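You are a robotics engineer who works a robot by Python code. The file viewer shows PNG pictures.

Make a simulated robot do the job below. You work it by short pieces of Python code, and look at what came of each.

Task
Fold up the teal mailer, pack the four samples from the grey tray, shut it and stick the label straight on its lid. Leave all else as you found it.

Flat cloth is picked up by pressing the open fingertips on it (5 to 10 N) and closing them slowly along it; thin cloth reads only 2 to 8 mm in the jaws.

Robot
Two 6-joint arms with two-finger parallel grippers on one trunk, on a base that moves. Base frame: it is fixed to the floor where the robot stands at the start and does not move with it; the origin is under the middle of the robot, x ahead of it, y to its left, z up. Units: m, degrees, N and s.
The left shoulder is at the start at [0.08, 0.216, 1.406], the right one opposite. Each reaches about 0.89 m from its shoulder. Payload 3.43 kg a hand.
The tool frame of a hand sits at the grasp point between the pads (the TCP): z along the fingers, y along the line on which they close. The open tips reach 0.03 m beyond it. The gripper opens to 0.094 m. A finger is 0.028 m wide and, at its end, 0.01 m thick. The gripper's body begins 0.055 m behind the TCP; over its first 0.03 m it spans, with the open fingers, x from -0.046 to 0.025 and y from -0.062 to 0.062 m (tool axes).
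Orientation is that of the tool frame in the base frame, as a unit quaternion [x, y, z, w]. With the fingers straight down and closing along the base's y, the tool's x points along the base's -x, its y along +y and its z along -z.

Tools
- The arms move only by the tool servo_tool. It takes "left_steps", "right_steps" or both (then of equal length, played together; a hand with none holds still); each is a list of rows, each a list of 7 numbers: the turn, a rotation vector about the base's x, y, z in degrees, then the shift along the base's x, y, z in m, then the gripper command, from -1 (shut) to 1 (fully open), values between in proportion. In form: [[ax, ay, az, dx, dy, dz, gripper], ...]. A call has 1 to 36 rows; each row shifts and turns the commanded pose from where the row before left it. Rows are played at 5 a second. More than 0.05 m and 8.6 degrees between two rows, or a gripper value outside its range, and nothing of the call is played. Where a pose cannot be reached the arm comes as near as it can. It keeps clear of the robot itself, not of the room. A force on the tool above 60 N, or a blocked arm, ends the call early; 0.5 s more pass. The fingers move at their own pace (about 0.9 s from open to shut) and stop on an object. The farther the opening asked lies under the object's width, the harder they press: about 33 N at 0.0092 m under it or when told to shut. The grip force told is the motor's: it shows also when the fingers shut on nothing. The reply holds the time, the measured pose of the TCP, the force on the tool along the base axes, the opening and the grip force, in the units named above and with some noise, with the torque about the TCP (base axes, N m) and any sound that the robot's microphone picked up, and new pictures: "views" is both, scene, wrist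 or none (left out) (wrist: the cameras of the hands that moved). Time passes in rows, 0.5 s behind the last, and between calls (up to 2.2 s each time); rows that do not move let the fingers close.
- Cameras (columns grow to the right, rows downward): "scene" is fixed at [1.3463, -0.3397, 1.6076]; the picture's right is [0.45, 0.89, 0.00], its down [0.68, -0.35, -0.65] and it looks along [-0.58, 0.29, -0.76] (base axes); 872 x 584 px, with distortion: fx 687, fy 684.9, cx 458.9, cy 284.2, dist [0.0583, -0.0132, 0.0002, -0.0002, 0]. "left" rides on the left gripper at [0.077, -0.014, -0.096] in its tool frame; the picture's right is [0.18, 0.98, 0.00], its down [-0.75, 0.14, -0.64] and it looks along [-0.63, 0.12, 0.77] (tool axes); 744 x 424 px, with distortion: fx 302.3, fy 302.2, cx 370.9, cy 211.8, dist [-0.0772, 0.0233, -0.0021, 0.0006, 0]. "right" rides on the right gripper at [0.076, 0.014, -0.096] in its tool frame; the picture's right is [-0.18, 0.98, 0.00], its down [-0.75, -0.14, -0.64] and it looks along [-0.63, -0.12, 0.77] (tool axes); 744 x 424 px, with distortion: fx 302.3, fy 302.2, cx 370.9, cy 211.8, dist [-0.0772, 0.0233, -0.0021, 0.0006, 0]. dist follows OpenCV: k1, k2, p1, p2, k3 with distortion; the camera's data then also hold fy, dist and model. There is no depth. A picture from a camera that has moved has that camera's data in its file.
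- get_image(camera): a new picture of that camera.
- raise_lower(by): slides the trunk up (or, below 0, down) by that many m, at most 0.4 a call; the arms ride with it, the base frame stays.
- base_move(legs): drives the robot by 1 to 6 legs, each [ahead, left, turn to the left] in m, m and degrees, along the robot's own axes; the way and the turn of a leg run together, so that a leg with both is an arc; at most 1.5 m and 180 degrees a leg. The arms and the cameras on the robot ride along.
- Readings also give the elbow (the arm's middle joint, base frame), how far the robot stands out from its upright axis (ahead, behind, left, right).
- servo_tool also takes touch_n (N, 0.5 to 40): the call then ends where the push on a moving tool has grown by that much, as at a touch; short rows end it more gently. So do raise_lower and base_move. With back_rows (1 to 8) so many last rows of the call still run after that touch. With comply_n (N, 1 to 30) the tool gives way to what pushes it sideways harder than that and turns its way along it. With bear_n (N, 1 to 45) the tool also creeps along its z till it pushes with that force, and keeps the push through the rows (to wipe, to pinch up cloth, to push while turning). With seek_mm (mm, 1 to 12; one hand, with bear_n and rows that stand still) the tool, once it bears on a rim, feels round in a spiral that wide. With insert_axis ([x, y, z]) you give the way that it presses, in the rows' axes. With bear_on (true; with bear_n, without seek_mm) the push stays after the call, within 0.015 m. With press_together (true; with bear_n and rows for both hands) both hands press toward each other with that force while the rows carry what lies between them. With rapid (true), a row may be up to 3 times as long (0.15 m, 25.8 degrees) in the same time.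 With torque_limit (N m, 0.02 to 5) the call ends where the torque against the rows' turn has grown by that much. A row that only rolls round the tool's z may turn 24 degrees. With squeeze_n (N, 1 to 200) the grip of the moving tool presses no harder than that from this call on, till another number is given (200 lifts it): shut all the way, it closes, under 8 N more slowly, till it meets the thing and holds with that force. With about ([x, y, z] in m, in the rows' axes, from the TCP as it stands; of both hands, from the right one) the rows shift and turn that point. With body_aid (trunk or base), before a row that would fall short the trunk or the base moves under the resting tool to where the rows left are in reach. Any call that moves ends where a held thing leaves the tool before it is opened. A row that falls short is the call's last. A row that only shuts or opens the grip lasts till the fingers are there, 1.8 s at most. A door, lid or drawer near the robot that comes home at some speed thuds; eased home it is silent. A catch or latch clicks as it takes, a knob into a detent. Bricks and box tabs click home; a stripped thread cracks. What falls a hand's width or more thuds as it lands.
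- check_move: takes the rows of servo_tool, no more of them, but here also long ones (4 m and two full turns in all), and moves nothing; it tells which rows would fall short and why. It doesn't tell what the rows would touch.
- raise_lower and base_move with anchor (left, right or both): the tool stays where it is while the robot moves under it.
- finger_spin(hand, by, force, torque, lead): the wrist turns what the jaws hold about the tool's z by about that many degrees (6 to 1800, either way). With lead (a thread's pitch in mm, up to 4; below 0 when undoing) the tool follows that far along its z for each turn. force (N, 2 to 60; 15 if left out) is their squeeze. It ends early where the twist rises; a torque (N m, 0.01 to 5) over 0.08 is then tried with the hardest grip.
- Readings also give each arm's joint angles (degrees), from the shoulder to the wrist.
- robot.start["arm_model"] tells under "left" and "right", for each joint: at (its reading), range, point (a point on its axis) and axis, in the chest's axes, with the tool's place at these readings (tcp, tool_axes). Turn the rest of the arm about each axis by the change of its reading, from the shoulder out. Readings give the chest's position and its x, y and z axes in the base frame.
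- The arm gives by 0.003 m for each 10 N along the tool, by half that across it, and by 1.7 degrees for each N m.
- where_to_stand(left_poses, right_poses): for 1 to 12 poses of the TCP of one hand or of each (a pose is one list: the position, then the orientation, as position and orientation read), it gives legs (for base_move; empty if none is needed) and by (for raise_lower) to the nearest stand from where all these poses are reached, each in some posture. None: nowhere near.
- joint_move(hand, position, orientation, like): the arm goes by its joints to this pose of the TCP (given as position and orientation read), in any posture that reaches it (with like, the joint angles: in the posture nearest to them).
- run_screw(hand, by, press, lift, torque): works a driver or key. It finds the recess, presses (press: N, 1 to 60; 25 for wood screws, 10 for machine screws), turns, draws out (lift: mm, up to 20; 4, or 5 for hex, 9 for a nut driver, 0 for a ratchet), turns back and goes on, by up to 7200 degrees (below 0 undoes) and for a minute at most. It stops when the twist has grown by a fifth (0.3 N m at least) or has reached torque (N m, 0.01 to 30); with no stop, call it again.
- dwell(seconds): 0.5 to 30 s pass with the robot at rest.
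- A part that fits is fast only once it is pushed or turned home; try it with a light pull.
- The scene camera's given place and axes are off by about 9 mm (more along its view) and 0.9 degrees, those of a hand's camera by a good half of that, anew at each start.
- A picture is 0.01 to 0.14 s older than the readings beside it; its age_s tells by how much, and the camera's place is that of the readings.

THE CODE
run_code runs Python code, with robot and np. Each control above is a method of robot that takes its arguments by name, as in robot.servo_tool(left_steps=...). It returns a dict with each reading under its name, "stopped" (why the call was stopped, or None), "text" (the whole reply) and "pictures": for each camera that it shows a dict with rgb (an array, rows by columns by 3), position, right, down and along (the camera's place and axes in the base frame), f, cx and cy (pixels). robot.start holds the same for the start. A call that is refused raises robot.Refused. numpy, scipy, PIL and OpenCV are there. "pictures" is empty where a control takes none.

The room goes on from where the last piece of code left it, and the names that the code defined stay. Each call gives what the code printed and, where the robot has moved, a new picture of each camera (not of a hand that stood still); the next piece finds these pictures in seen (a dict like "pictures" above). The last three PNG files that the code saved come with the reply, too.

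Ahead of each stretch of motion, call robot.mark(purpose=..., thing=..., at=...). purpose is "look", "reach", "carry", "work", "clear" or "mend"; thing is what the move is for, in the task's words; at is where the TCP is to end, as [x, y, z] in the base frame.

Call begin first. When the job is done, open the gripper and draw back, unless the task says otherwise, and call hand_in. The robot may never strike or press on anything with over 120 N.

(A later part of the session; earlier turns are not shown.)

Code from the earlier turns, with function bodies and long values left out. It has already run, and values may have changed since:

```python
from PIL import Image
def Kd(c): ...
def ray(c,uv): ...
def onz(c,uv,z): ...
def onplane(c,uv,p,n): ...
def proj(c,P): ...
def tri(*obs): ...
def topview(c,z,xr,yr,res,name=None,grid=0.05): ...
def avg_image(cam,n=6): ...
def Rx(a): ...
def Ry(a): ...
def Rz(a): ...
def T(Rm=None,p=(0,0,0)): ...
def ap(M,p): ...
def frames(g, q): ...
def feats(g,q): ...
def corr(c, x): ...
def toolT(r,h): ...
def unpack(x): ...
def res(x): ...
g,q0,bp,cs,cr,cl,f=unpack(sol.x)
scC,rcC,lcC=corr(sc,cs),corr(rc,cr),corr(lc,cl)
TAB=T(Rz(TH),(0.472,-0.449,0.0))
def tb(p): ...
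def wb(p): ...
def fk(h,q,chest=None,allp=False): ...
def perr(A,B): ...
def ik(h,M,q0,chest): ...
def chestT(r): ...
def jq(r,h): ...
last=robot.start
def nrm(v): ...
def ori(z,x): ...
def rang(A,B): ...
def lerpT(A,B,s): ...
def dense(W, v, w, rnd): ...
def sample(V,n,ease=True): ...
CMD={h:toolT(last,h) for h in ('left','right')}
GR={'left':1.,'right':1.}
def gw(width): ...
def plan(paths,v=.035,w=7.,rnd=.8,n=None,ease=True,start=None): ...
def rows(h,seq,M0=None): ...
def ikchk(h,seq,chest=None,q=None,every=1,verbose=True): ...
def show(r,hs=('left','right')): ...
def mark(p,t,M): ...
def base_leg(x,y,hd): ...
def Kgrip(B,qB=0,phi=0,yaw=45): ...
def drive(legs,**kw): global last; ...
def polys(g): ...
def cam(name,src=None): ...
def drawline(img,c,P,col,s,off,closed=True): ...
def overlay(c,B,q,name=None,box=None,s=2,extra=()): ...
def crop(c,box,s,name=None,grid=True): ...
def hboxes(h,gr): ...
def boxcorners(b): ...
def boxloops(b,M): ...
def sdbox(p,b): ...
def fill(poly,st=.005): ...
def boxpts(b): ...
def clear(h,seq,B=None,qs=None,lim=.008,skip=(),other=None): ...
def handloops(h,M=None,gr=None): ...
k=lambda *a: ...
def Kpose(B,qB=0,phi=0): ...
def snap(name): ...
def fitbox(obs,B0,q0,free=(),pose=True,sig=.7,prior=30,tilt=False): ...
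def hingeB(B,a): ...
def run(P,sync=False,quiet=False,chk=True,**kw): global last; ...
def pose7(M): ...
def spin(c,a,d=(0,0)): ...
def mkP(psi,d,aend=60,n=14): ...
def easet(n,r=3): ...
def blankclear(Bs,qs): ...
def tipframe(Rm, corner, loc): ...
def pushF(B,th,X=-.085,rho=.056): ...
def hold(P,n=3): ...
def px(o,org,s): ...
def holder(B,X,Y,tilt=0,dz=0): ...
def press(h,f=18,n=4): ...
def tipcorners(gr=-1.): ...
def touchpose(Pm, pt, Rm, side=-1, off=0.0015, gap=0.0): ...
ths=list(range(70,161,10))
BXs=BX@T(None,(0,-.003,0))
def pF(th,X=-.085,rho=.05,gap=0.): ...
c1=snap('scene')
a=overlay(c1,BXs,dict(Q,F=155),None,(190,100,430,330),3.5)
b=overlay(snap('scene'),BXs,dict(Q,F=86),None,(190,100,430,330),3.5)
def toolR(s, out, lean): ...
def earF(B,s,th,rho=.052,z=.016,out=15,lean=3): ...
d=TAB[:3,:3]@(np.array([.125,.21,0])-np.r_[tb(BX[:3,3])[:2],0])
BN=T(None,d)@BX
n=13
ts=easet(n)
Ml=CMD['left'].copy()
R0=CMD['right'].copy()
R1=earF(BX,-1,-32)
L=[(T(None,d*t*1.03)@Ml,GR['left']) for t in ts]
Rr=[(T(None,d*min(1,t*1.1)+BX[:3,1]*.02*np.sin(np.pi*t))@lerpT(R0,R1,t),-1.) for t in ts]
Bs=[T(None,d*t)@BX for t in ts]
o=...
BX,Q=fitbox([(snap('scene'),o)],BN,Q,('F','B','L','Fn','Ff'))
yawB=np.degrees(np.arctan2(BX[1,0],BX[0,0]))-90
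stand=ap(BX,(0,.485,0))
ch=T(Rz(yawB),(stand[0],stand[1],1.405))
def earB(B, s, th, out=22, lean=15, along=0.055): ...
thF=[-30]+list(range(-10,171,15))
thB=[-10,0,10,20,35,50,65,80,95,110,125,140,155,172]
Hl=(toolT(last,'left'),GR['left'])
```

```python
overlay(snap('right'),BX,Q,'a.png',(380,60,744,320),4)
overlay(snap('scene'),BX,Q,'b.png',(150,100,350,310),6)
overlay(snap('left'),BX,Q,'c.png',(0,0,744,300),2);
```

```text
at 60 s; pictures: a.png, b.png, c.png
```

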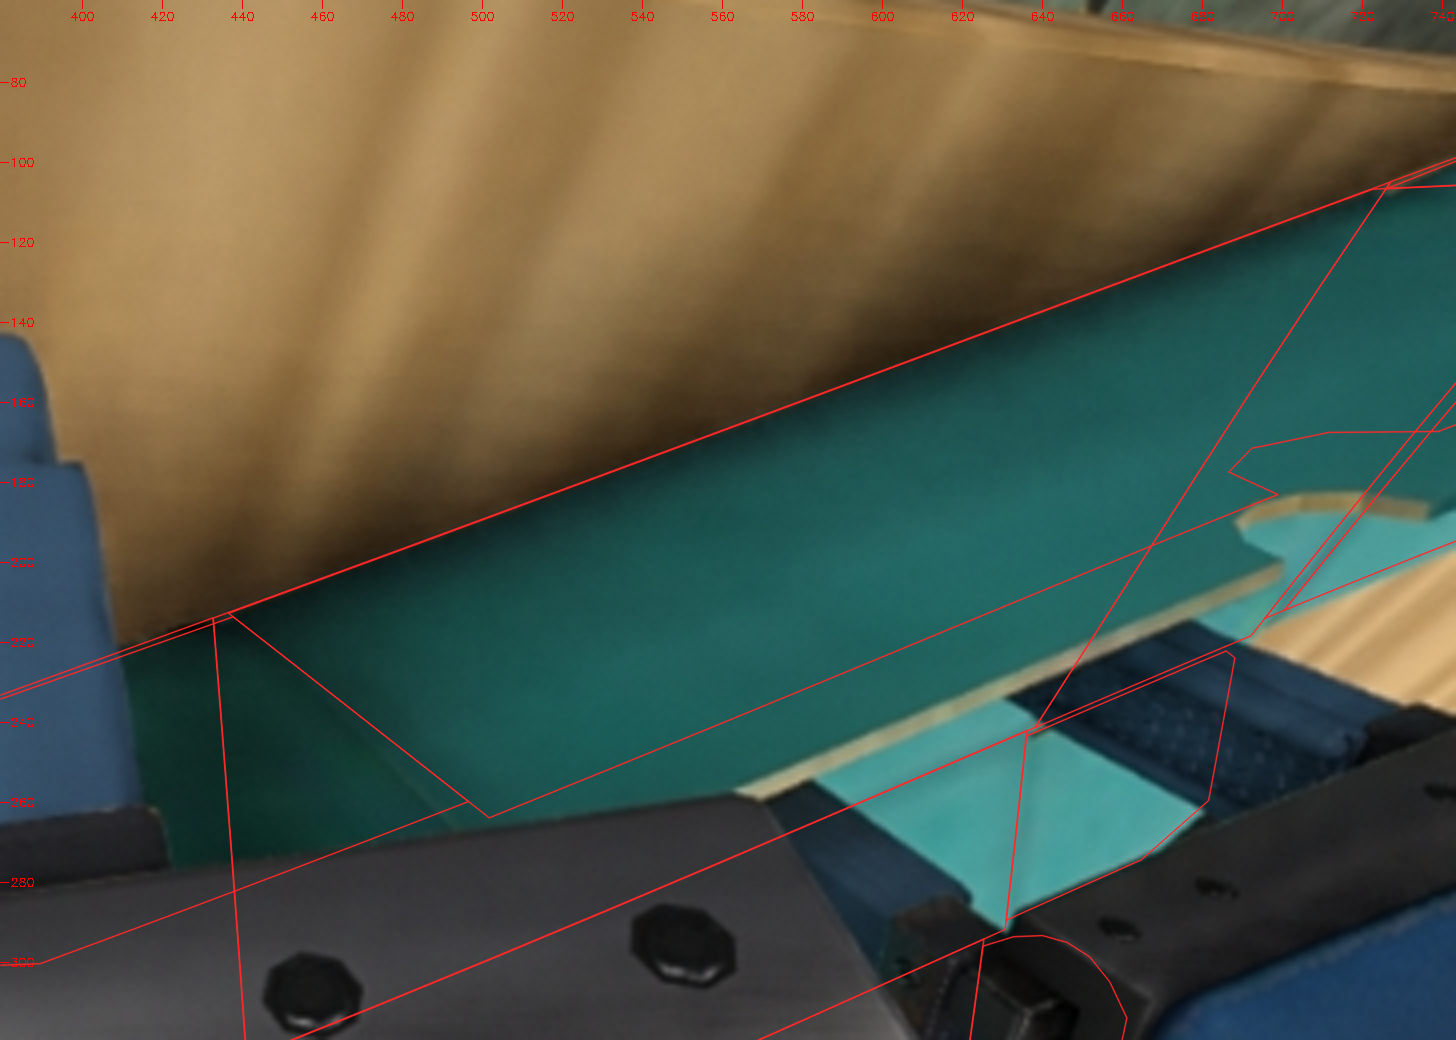

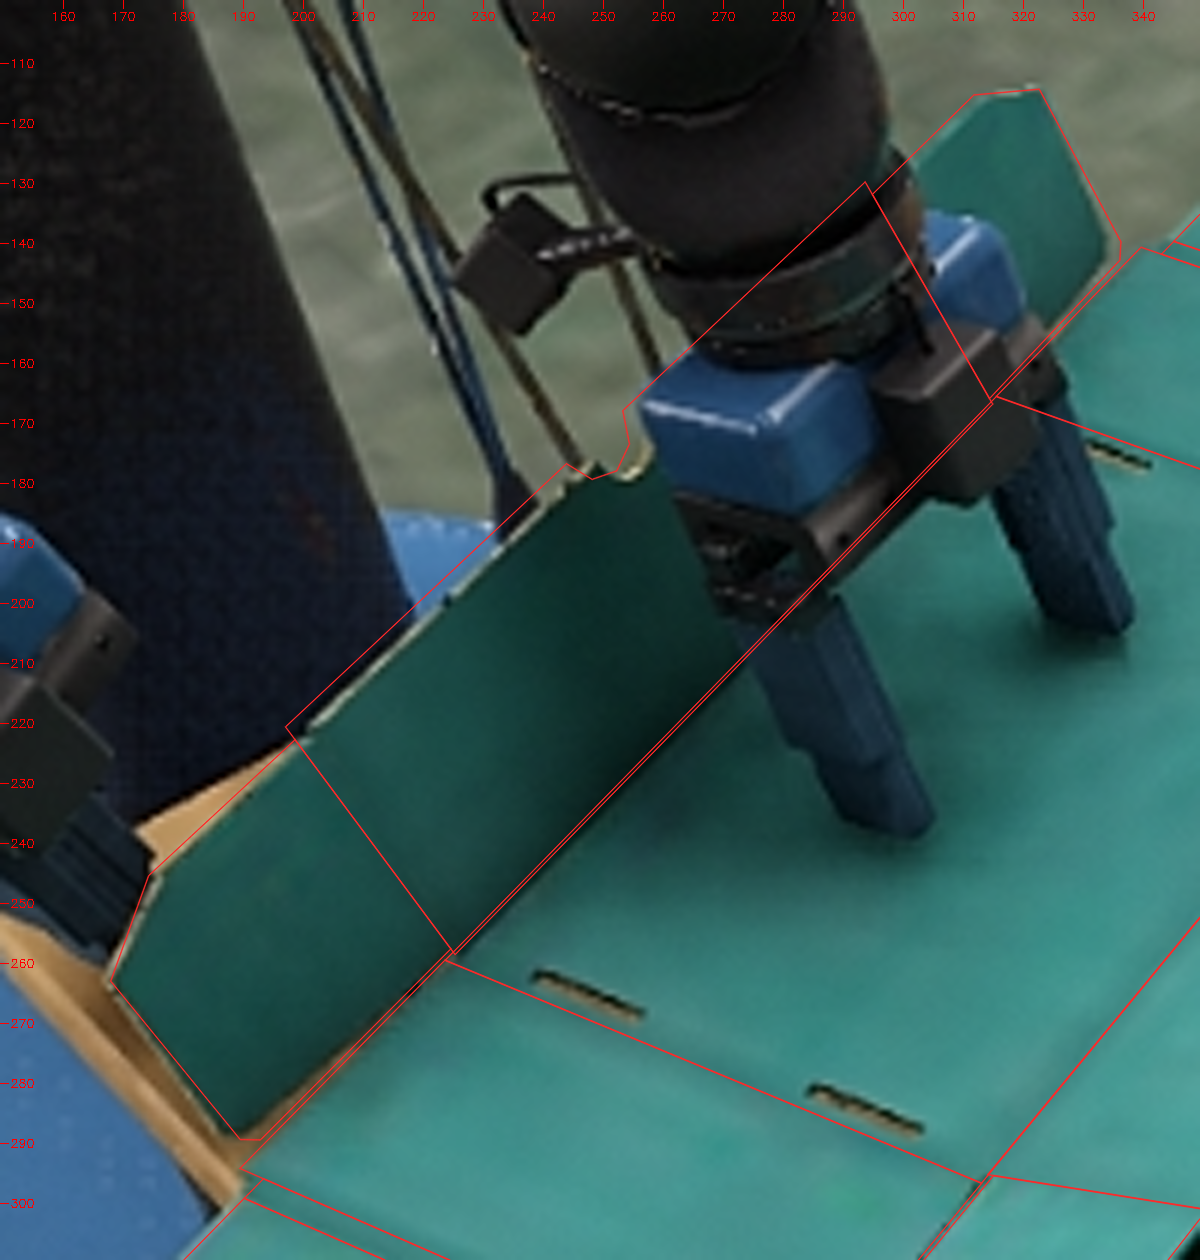

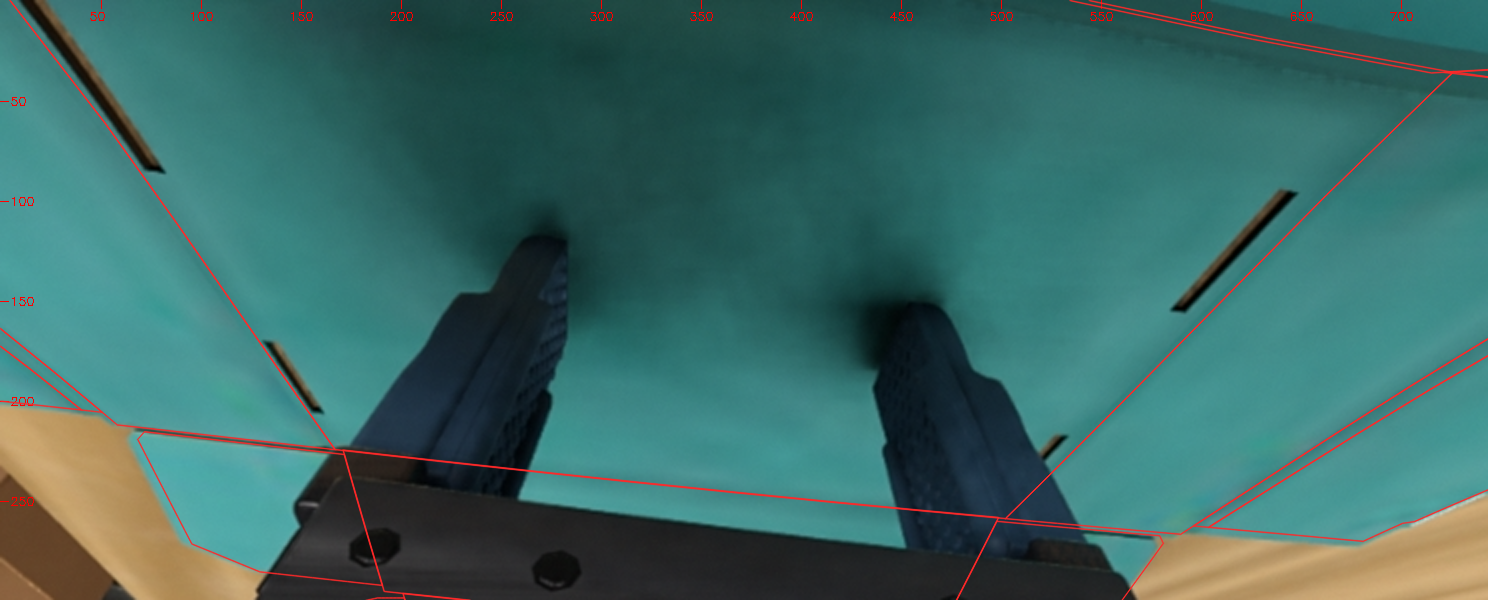

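```python
Q.update(F=76,Fn=-5,Ff=-5)
for z in (.1,.2,.3): print(z,[tb(onz(scC,uv,z)).round(3) for uv in [(170,393),(135,365),(122,310),(165,348),(205,335)]])
c=snap('right')
print('legs',tb(onz(c,(288,13),0.01)),tb(onz(c,(488,35),0.01)))
for z in (.15,.25,.35): print('bar',z,tb(onz(c,(400,27),z)))
print(last['stands out'])
crop(robot.start['pictures']['right'],(300,0,460,70),6,'a.png');
```

```text
0.1 [array([-0.273, -0.051,  0.1  ]), array([-0.41 , -0.073,  0.1  ]), array([-0.6  , -0.014,  0.1  ]), array([-0.406,  0.007,  0.1  ]), array([-0.371,  0.103,  0.1  ])]
0.2 [array([-0.197, -0.058,  0.2  ]), array([-0.325, -0.079,  0.2  ]), array([-0.502, -0.023,  0.2  ]), array([-0.321, -0.004,  0.2  ]), array([-0.289,  0.086,  0.2  ])]
0.3 [array([-0.121, -0.065,  0.3  ]), array([-0.239, -0.085,  0.3  ]), array([-0.404, -0.033,  0.3  ]), array([-0.236, -0.015,  0.3  ]), array([-0.206,  0.068,  0.3  ])]
legs [0.0713 0.0389 0.01  ] [0.0654 0.6542 0.01  ]
bar 0.15 [0.0612 0.2952 0.15  ]
bar 0.25 [0.051  0.2548 0.25  ]
bar 0.35 [0.0407 0.2145 0.35  ]
[0.613, 0.411, 0.356, 0.376]
at 60 s; pictures: a.png
```

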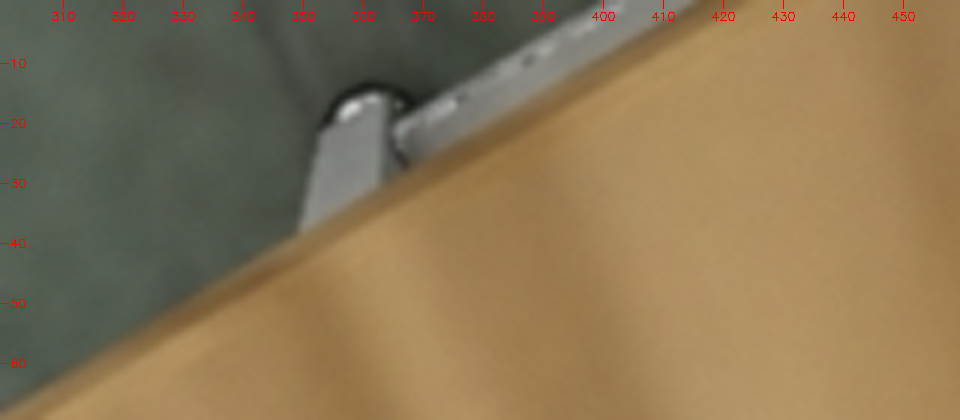

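```python
stand=ap(BX,(0,.495,0))
mark('reach','mailer ears and side walls',CMD['right'])
r=drive([base_leg(stand[0],stand[1],yawB)],anchor='both')
print(ap(np.linalg.inv(BX),r['chest position']))
```

```text
stopped: None t 64.6
left tab [0.1194 0.2294 0.8334] dev [0. 0. 0.] 0.0deg F(tab) [ 6.6 -0.7 19.9] M [ 0.06  0.   -0.09] w 0.0796 gf 0.0 q [-30.   9.  84.  -6. -82.  27.]
right tab [0.0546 0.0155 0.8449] dev [0. 0. 0.] 0.0deg F(tab) [-0.5 -0.   0. ] M [0.03 0.02 0.  ] w 0.0004 gf 0.0 q [  2. -16. 112.  15. -93.   0.]
robot [0.133, -0.4882, 36.0] tab [-0.3359  0.0605  0.    ] chest [0.1355, -0.4864, 1.4059] stands [0.515, 0.392, 0.365, 0.351]
[0.0049 0.4966 0.6049]
at 65 s; pictures: scene
```

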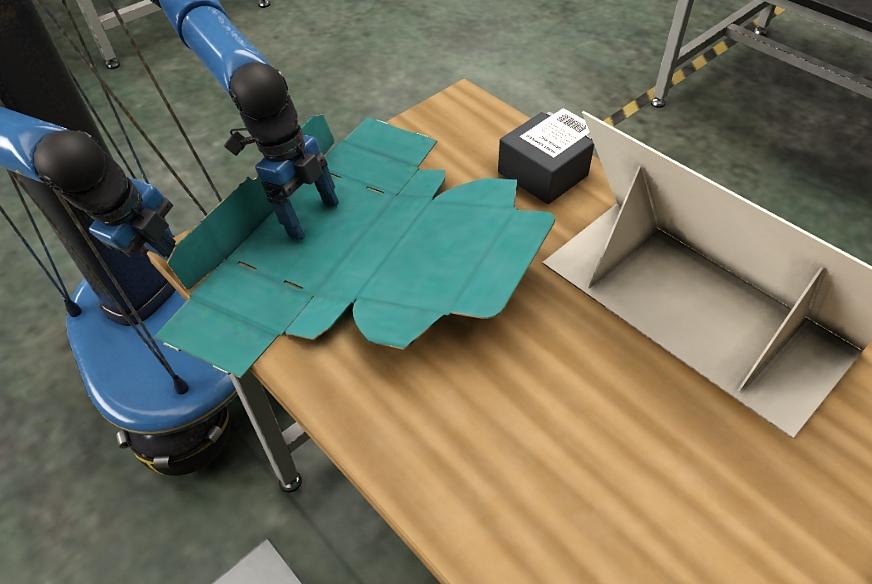

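```python
Hh=holder(BX,.045,-.004,6,.004)
P=plan({'left':[T(None,(0,0,.012))@CMD['left'],holder(BX,.045,-.004,6,.012),Hh]},v=.012,rnd=.3)
mark('work','hold the mailer base down',Hh)
r=run(P);r=press('left',18,5)
thF=list(range(-20,171,10))
sq=[(earF(BX,-1,t),-1.) for t in thF]
clear('right',sq[::3]+sq[-1:],BX,[dict(Q,F=85,Fn=max(t,0)) for t in thF[::3]+thF[-1:]],lim=.004,other=(toolT(last,'left'),GR['left']))
if r['left_ft_force'][2]>14:
    mark('work','fold in the front right ear',sq[-1][0])
    r=run(hold(plan({'right':sq},v=.014,rnd=0),2))
    overlay(snap('scene'),BX,dict(Q,Fn=165),'a.png',(130,120,370,330),5)
```

```text
stopped: None t 66.5
left tab [0.1245 0.2676 0.8384] dev [2.5 1.1 1.1] 0.1deg F(tab) [0.5 0.8 0.2] M [-0.01  0.01  0.01] w 0.0797 gf 0.1 q [-23.  12.  82.  -2. -88.  24.]
right tab [0.0538 0.0174 0.8454] dev [-0.8  1.9  0.5] 0.1deg F(tab) [-0.1 -0.7  0.4] M [-0.01 -0.01 -0.02] w 0.0004 gf 0.1 q [  2. -16. 112.  15. -93.  -0.]
  | left joints allow a turn about the tool's z of: [190.0, -140.0]
stopped: None t 67.6
left tab [0.1242 0.2668 0.8336] dev [ 2.3  0.2 -3.7] 0.3deg F(tab) [-5.2  1.2 18.7] M [-0.02  0.36 -0.02] w 0.0797 gf 0.0 q [-23.  13.  80.  -2. -87.  24.]
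right tab [0.0528 0.0152 0.845 ] dev [-1.8 -0.3  0.1] 0.1deg F(tab) [-0.5 -1.  -0.1] M [-0.02  0.01  0.01] w 0.0004 gf 0.0 q [  2. -16. 112.  15. -93.  -0.]
  | left_mean force: [-3.62, -0.98, 12.52]
  | right_mean force: [-0.05, -0.17, 0.1]
  | left joints allow a turn about the tool's z of: [190.0, -140.0]
right close: fin+/Fn -1@1, tip+/Fn 0@6, tip-/Fn 2@7, fin-/Fn 2@1
stopped: None t 71.7
left tab [0.1247 0.2668 0.8336] dev [0.5 0.  0. ] 0.3deg F(tab) [-5.7 -0.3 16.5] M [-0.05  0.33  0.08] w 0.0797 gf 0.1 q [-23.  13.  80.  -2. -87.  24.]
right tab [0.1036 0.1261 0.8462] dev [-3.2  0.1  0.3] 0.2deg F(tab) [ 0.9 -0.8 -0.1] M [-0.01 -0.06 -0.01] w 0.0004 gf 0.2 q [-13.  -0.  97.  14. -90.  14.]
  | left_mean force: [-4.51, -1.38, 17.53]
  | right_mean force: [0.37, 0.2, 0.52]
  | right joints allow a turn about the tool's z of: [150.0, -180.0]
at 72 s; pictures: scene, right, left, a.png
```

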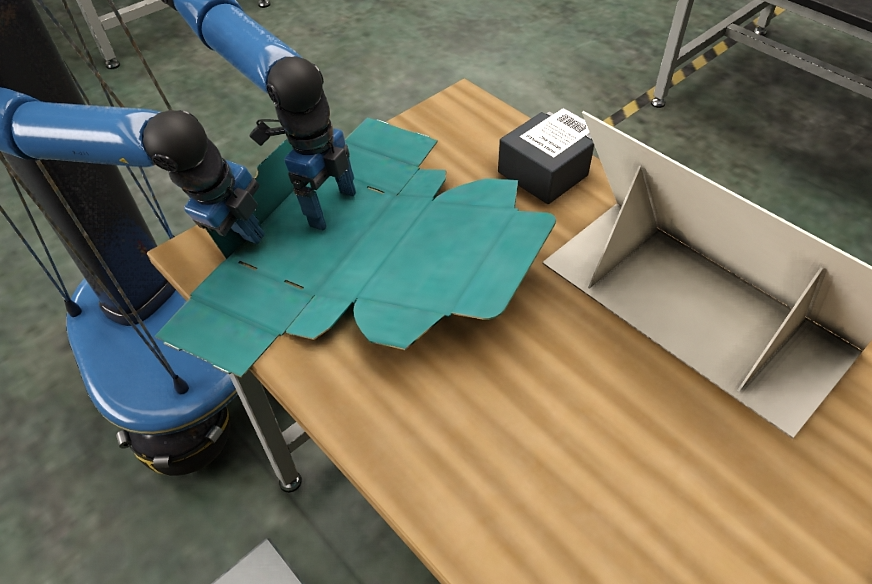

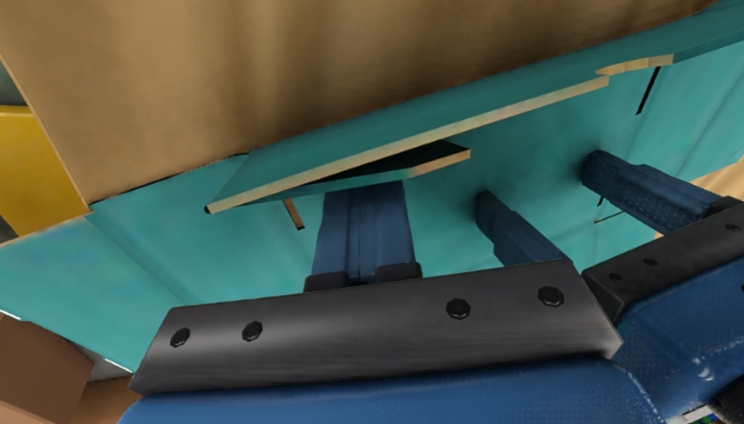

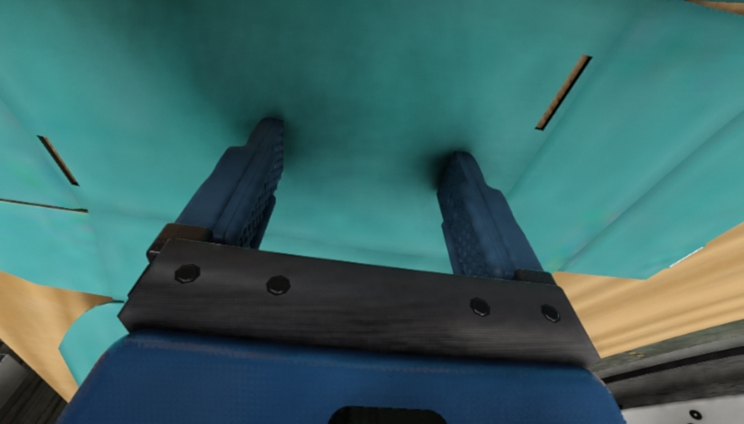

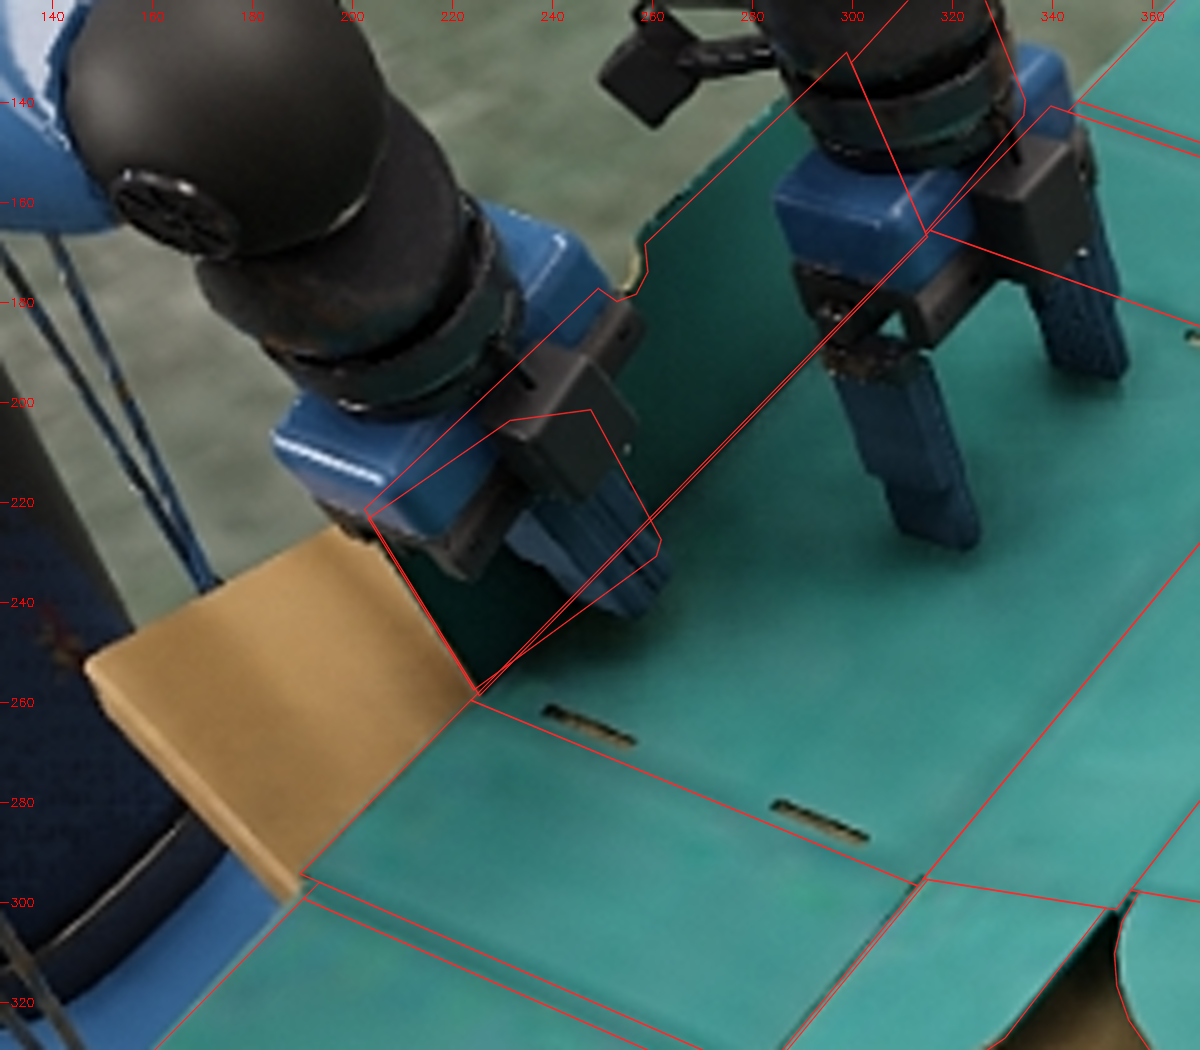

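```python
BX=BX@T(None,(0,-.001,0))
def up(M,dz): return T(None,(0,0,dz))@M
def earB2(s,th):
    M,qb=earB(BX,s,th)
    return up(M,.002*np.interp(th,[0,10],[1,0])),qb
S_=earB2(-1,-10)[0]
W=[earF(BX,-1,t,z=z) for t,z in ((150,.016),(130,.018),(110,.022),(85,.026),(65,.03))]+[T(None,BX[:3,0]*-.004)@up(S_,.03),S_]
P=plan({'right':W},v=.02,rnd=.5)
clear('right',P['right'][5:],BX,dict(Q,Fn=95),lim=.006)
mark('reach','back right ear',S_)
r=run(P)
overlay(snap('right'),BX,dict(Q,Fn=95),'a.png',(200,0,744,300),3);
```

```text
right close: tip-/table 1@13, tip+/Bn 2@12, tip+/table 5@13
stopped: None t 76.0
left tab [0.1247 0.2668 0.8336] dev [0.5 0.  0. ] 0.3deg F(tab) [-4.2  0.3 17.5] M [-0.05  0.32  0.01] w 0.0797 gf 0.1 q [-23.  13.  80.  -2. -87.  24.]
right tab [0.3327 0.0593 0.8346] dev [-1.8  0.5  0.3] 0.2deg F(tab) [ 0.8 -0.2 -0.9] M [ 0.   -0.02  0.  ] w 0.0004 gf 0.0 q [  9.  26.  56.  25. -72. -12.]
  | right joints allow a turn about the tool's z of: [180.0, -160.0]
at 76 s; pictures: scene, right, a.png
```

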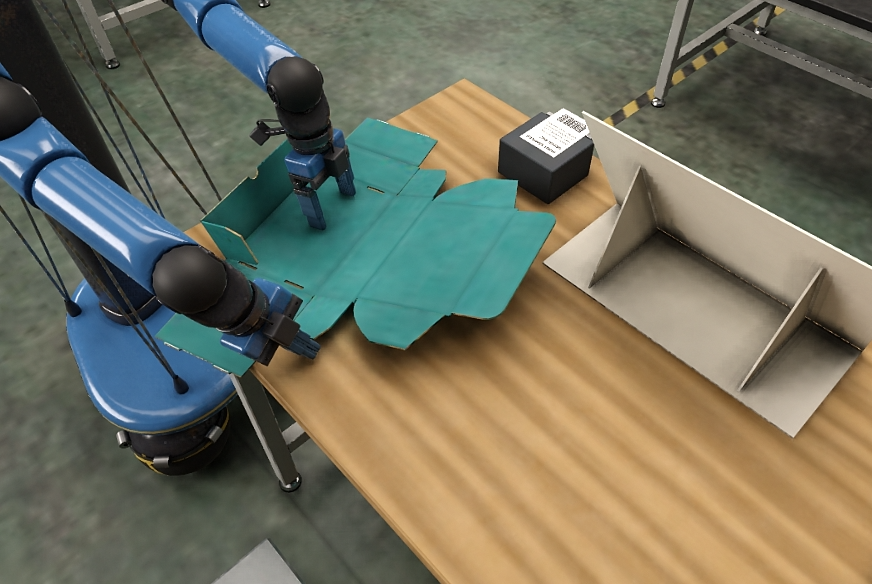

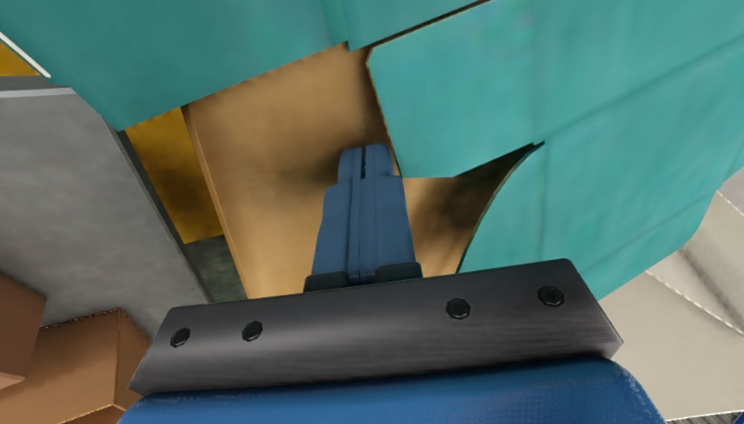

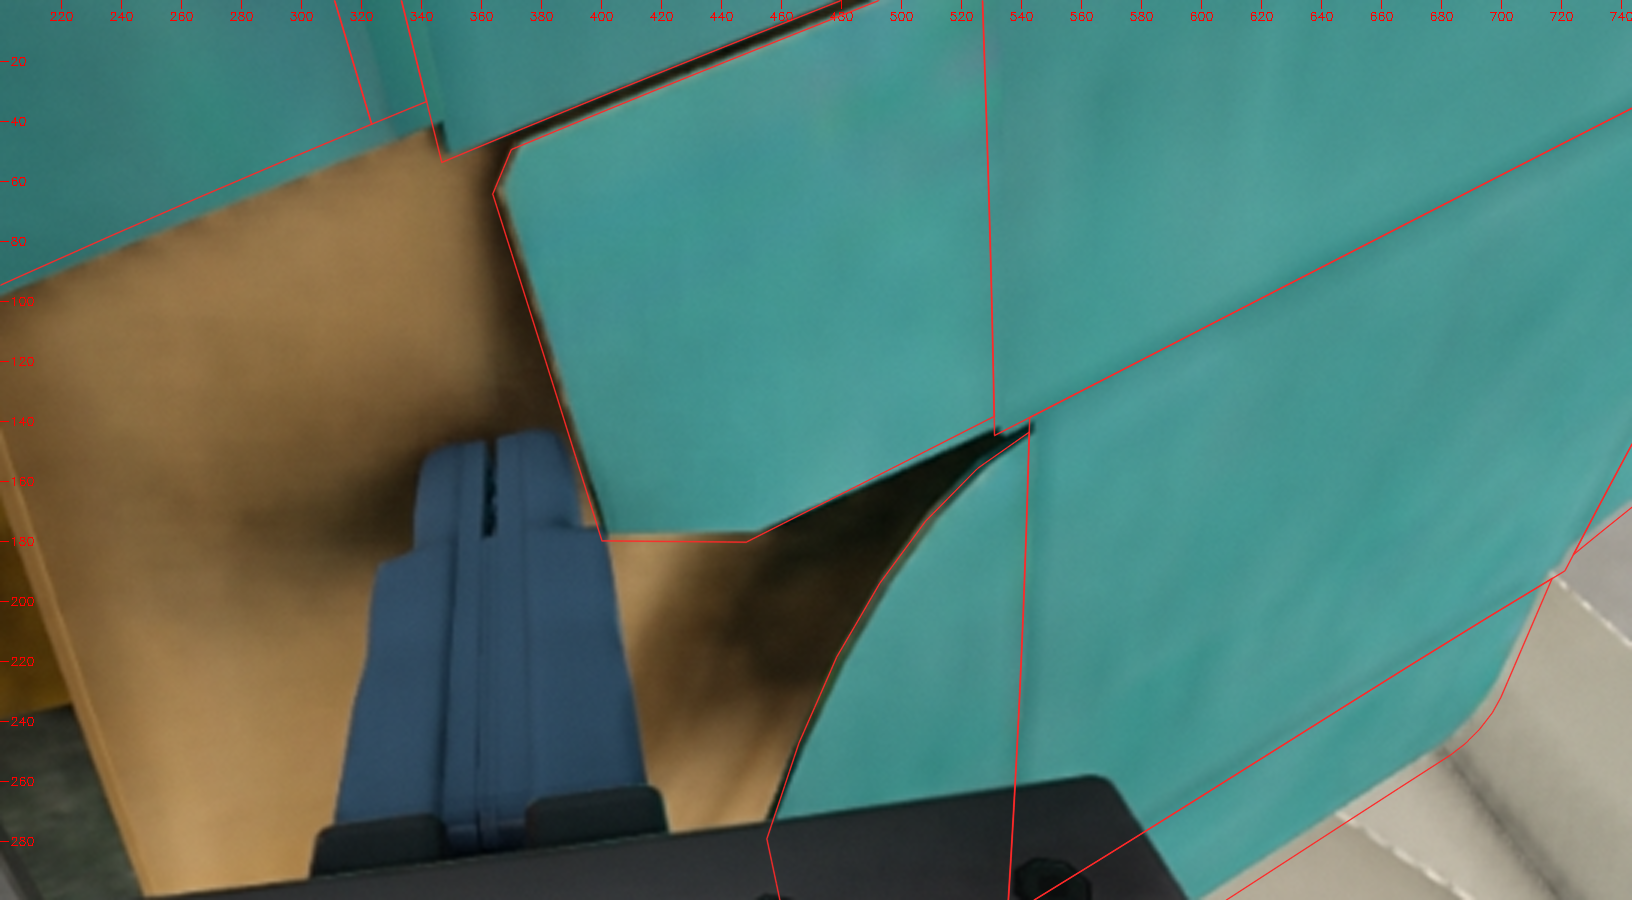

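```python
thB=[0,5,10,20,35,50,65,80,95,110,125,140,155,168]
sq=[T(None,BX[:3,0]*.001)@earB2(-1,t)[0] for t in thB]
mark('work','fold in the back right ear',sq[-1])
r=run(hold(plan({'right':sq},v=.011,rnd=0),1))
overlay(snap('scene'),BX,dict(Q,Fn=100,Bn=168,B=2),'a.png',(170,150,470,400),5);
```

```text
stopped: None t 80.6
left tab [0.1255 0.2682 0.8341] dev [1.3 1.4 0.5] 0.3deg F(tab) [-3.8  0.2 17.1] M [-0.05  0.3   0.06] w 0.0797 gf 0.1 q [-23.  13.  80.  -2. -87.  24.]
right tab [0.2746 0.185  0.8489] dev [-0.4 -0.3  2.6] 0.3deg F(tab) [ 1.1 -1.2  2.6] M [-0.04 -0.05  0.02] w 0.0007 gf 0.4 q [ -7.  22.  65.  20. -70.   5.]
  | right joints allow a turn about the tool's z of: [160.0, -170.0]
at 81 s; pictures: scene, right, a.png
```

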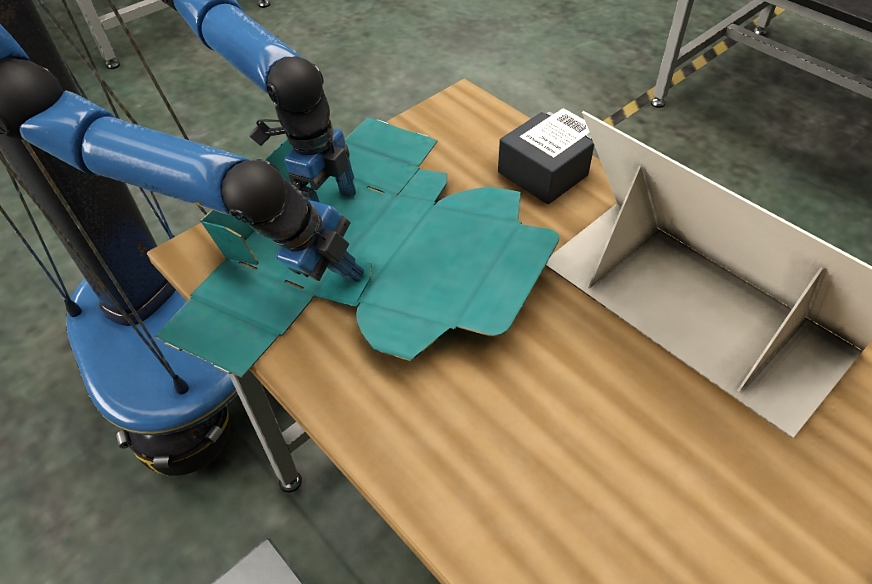

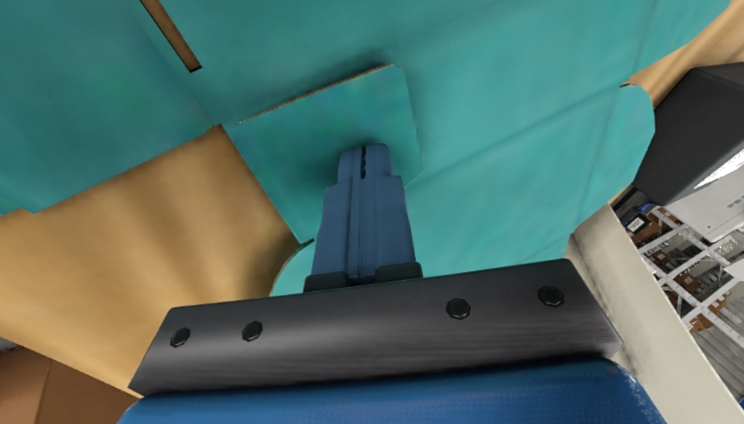

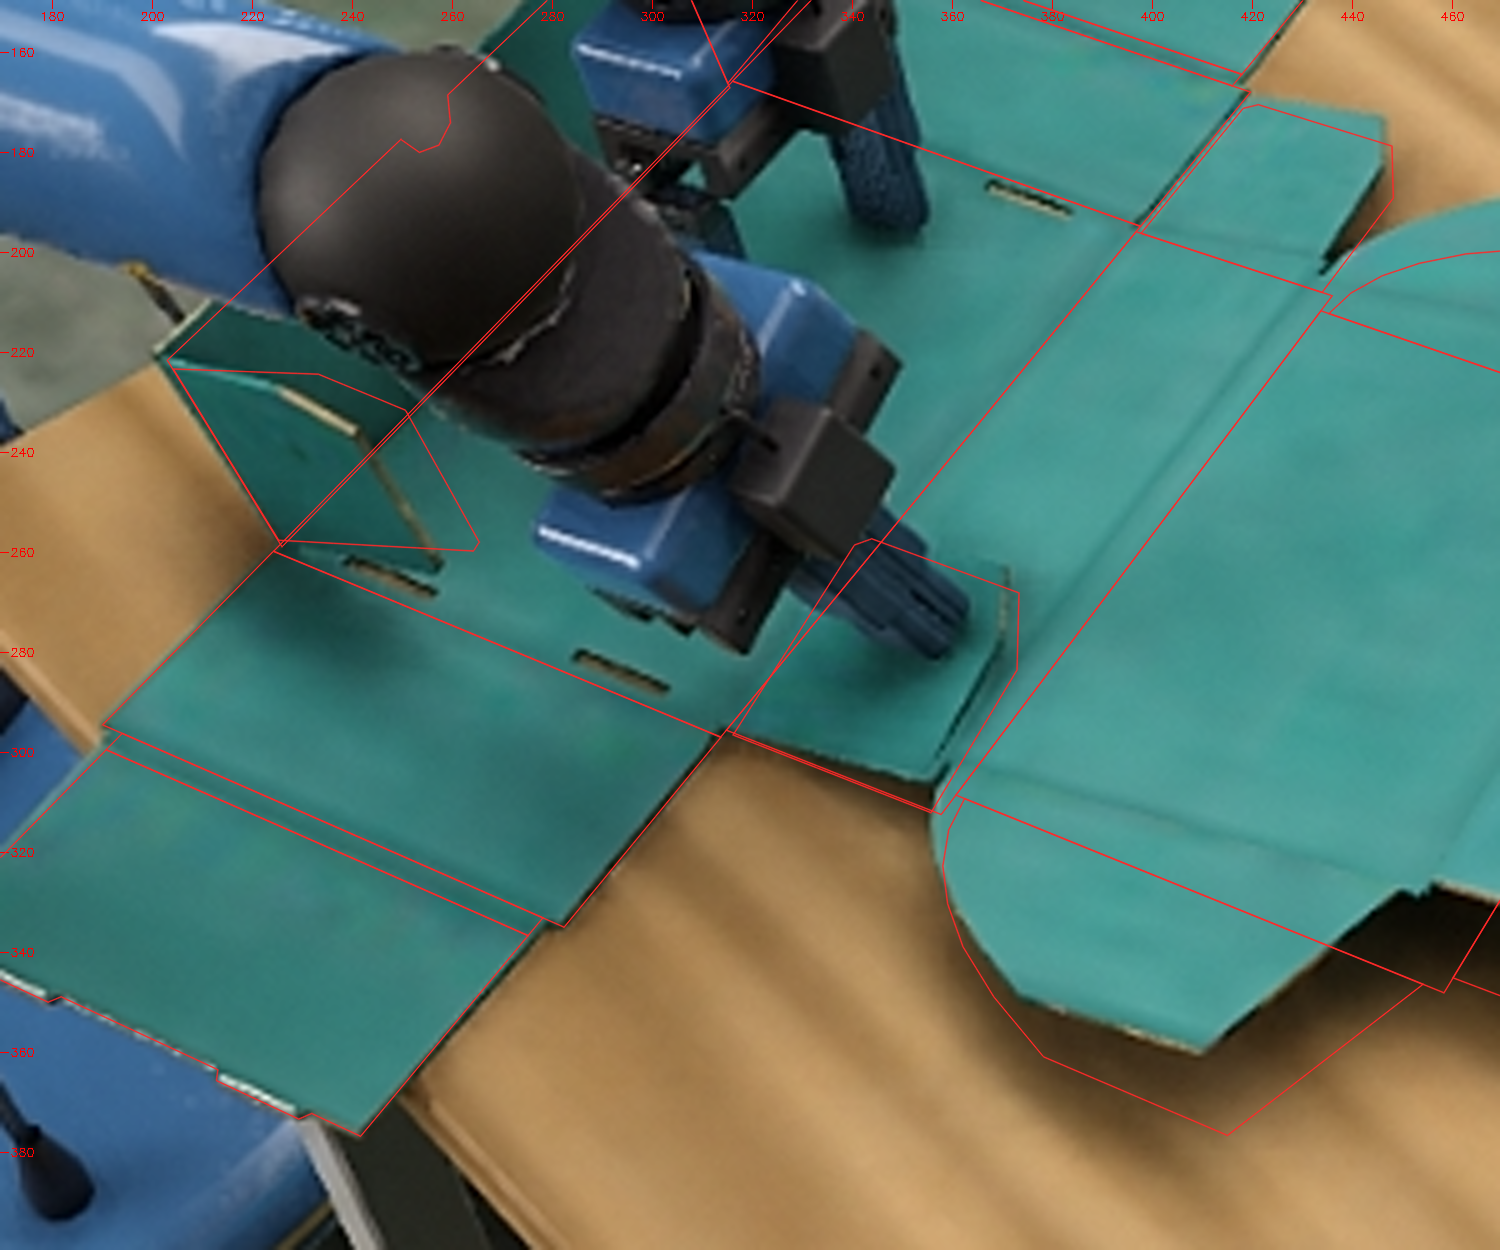

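```python
def unpress(h):
    # the commanded pose lies beyond the measured one by the arm's give
    M=toolT(last,h);f=np.array(last[h+'_ft_force']);fz=f@M[:3,2]
    CMD[h]=T(None,-(M[:3,2]*fz*.0003+(f-M[:3,2]*fz)*.00015))@M
def bx(Rm,p,B=None):
    B=BX if B is None else B
    return B@T(Rm,np.array(p)-Rm@np.array([0,0,.03]))
unpress('left')
Q.update(Fn=85,Bn=90)
WR=[earB2(-1,t)[0] for t in (150,130,110,90,75)]+[bx(toolR(-1,15,12),(-.15,-.085,.10)),(bx(toolR(-1,5,8),(-.095,-.025,.115)),gw(.03)),(holder(BX,-.042,-.004,6,.07),gw(.075)),(holder(BX,-.042,-.004,6,.004),gw(.08))]
WL=[(holder(BX,.048,0,6,.05),gw(.05)),(bx(toolR(1,5,8),(.085,.05,.10)),-1.),bx(toolR(1,12,6),(.135,.13,.095)),earF(BX,1,-40,z=.05),earF(BX,1,-34)]
P=plan({'left':WL,'right':WR},v=.025,rnd=.5)
Hl=(CMD['left'],GR['left']);k0=3
PL=plan({'left':WL},v=.025,rnd=.5,n=len(P['right'])-k0)['left'];P['left']=[Hl]*k0+PL
clear('right',P['right'][5:],BX,Q,lim=.008,other=P['left'][5:]);clear('left',P['left'][4:],BX,Q,lim=.008);ikchk('left',P['left'],every=2);ikchk('right',P['right'],every=2)
print(robot.check_move(left_steps=rows('left',P['left']),right_steps=rows('right',P['right']))['text'])
```

```text
right close: tip+/base 4@11, tip-/base 4@11, tip+/table 7@11, tip-/table 7@11
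left close: none
left maxerr mm 0.0@8 min [ -23.  -13.   78.   -2. -104.    3.] max [ -1.  13. 122.  15. -86.  24.] end [ -1. -13. 109.  15. -93.   3.] jump 7
right maxerr mm 0.0@6 min [ -23.   12.   66.   -2. -102.    1.] max [  1.  22.  98.  22. -71.  23.] end [-23.  13.  81.  -2. -88.  23.] jump 5
every row is in reach
at 81 s; pictures: scene
```

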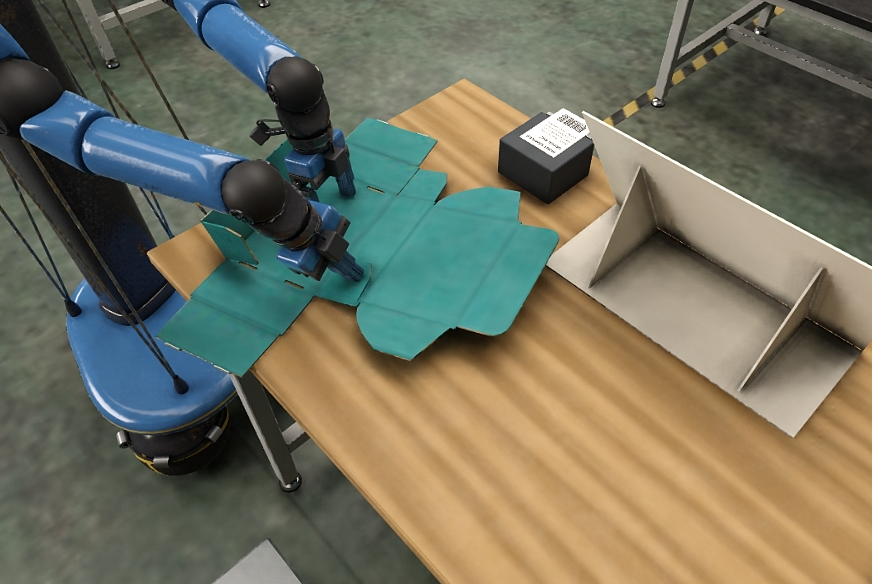

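```python
P=plan({'right':WR},v=.025,rnd=.4,n=20);k0=6
P['left']=[Hl]*k0+plan({'left':WL},v=.025,rnd=.4,n=20-k0)['left']
clear('right',P['right'][7:],BX,Q,lim=.003,other=P['left'][7:]);clear('left',P['left'][8:],BX,Q,lim=.008)
mark('reach','front left ear; mailer base',P['left'][-1][0])
r=run(P);mark('work','hold the mailer base down',CMD['right']);r=press('right',18,5)
overlay(snap('scene'),BX,Q,'a.png',(170,90,470,340),5);
```

```text
right close: none
left close: none
stopped: None t 85.6
left tab [-0.0427  0.333   0.8443] dev [-1.6 -0.9 -1.6] 0.2deg F(tab) [ 0.1 -0.   0.4] M [ 0.    0.   -0.02] w 0.0 gf 23.8 q [ -0. -14. 110.  15. -92.   2.]
right tab [0.1501 0.1841 0.8369] dev [-2.  -0.9 -0.4] 0.4deg F(tab) [-0.3  0.7  0.1] M [-0.02  0.01  0.02] w 0.079 gf 0.0 q [-24.  12.  81.  -2. -88.  23.]
  | left joints allow a turn about the tool's z of: [170.0, -170.0]
  | right joints allow a turn about the tool's z of: [150.0, -190.0]
stopped: None t 86.8
left tab [-0.0446  0.3323  0.8444] dev [-3.5 -1.6 -1.5] 0.5deg F(tab) [1.9 1.6 1.1] M [ 0.01 -0.08 -0.02] w 0.0 gf 22.9 q [ -0. -14. 110.  15. -92.   2.]
right tab [0.1504 0.186  0.8341] dev [-1.8  1.  -3.2] 0.4deg F(tab) [-4.3 -1.9 17.8] M [-0.14  0.29 -0.03] w 0.079 gf 0.1 q [-23.  13.  80.  -2. -88.  23.]
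  | left_mean force: [0.91, 1.23, 0.73]
  | right_mean force: [-2.09, -2.43, 13.73]
  | right joints allow a turn about the tool's z of: [150.0, -190.0]
at 87 s; pictures: scene, right, left, a.png
```

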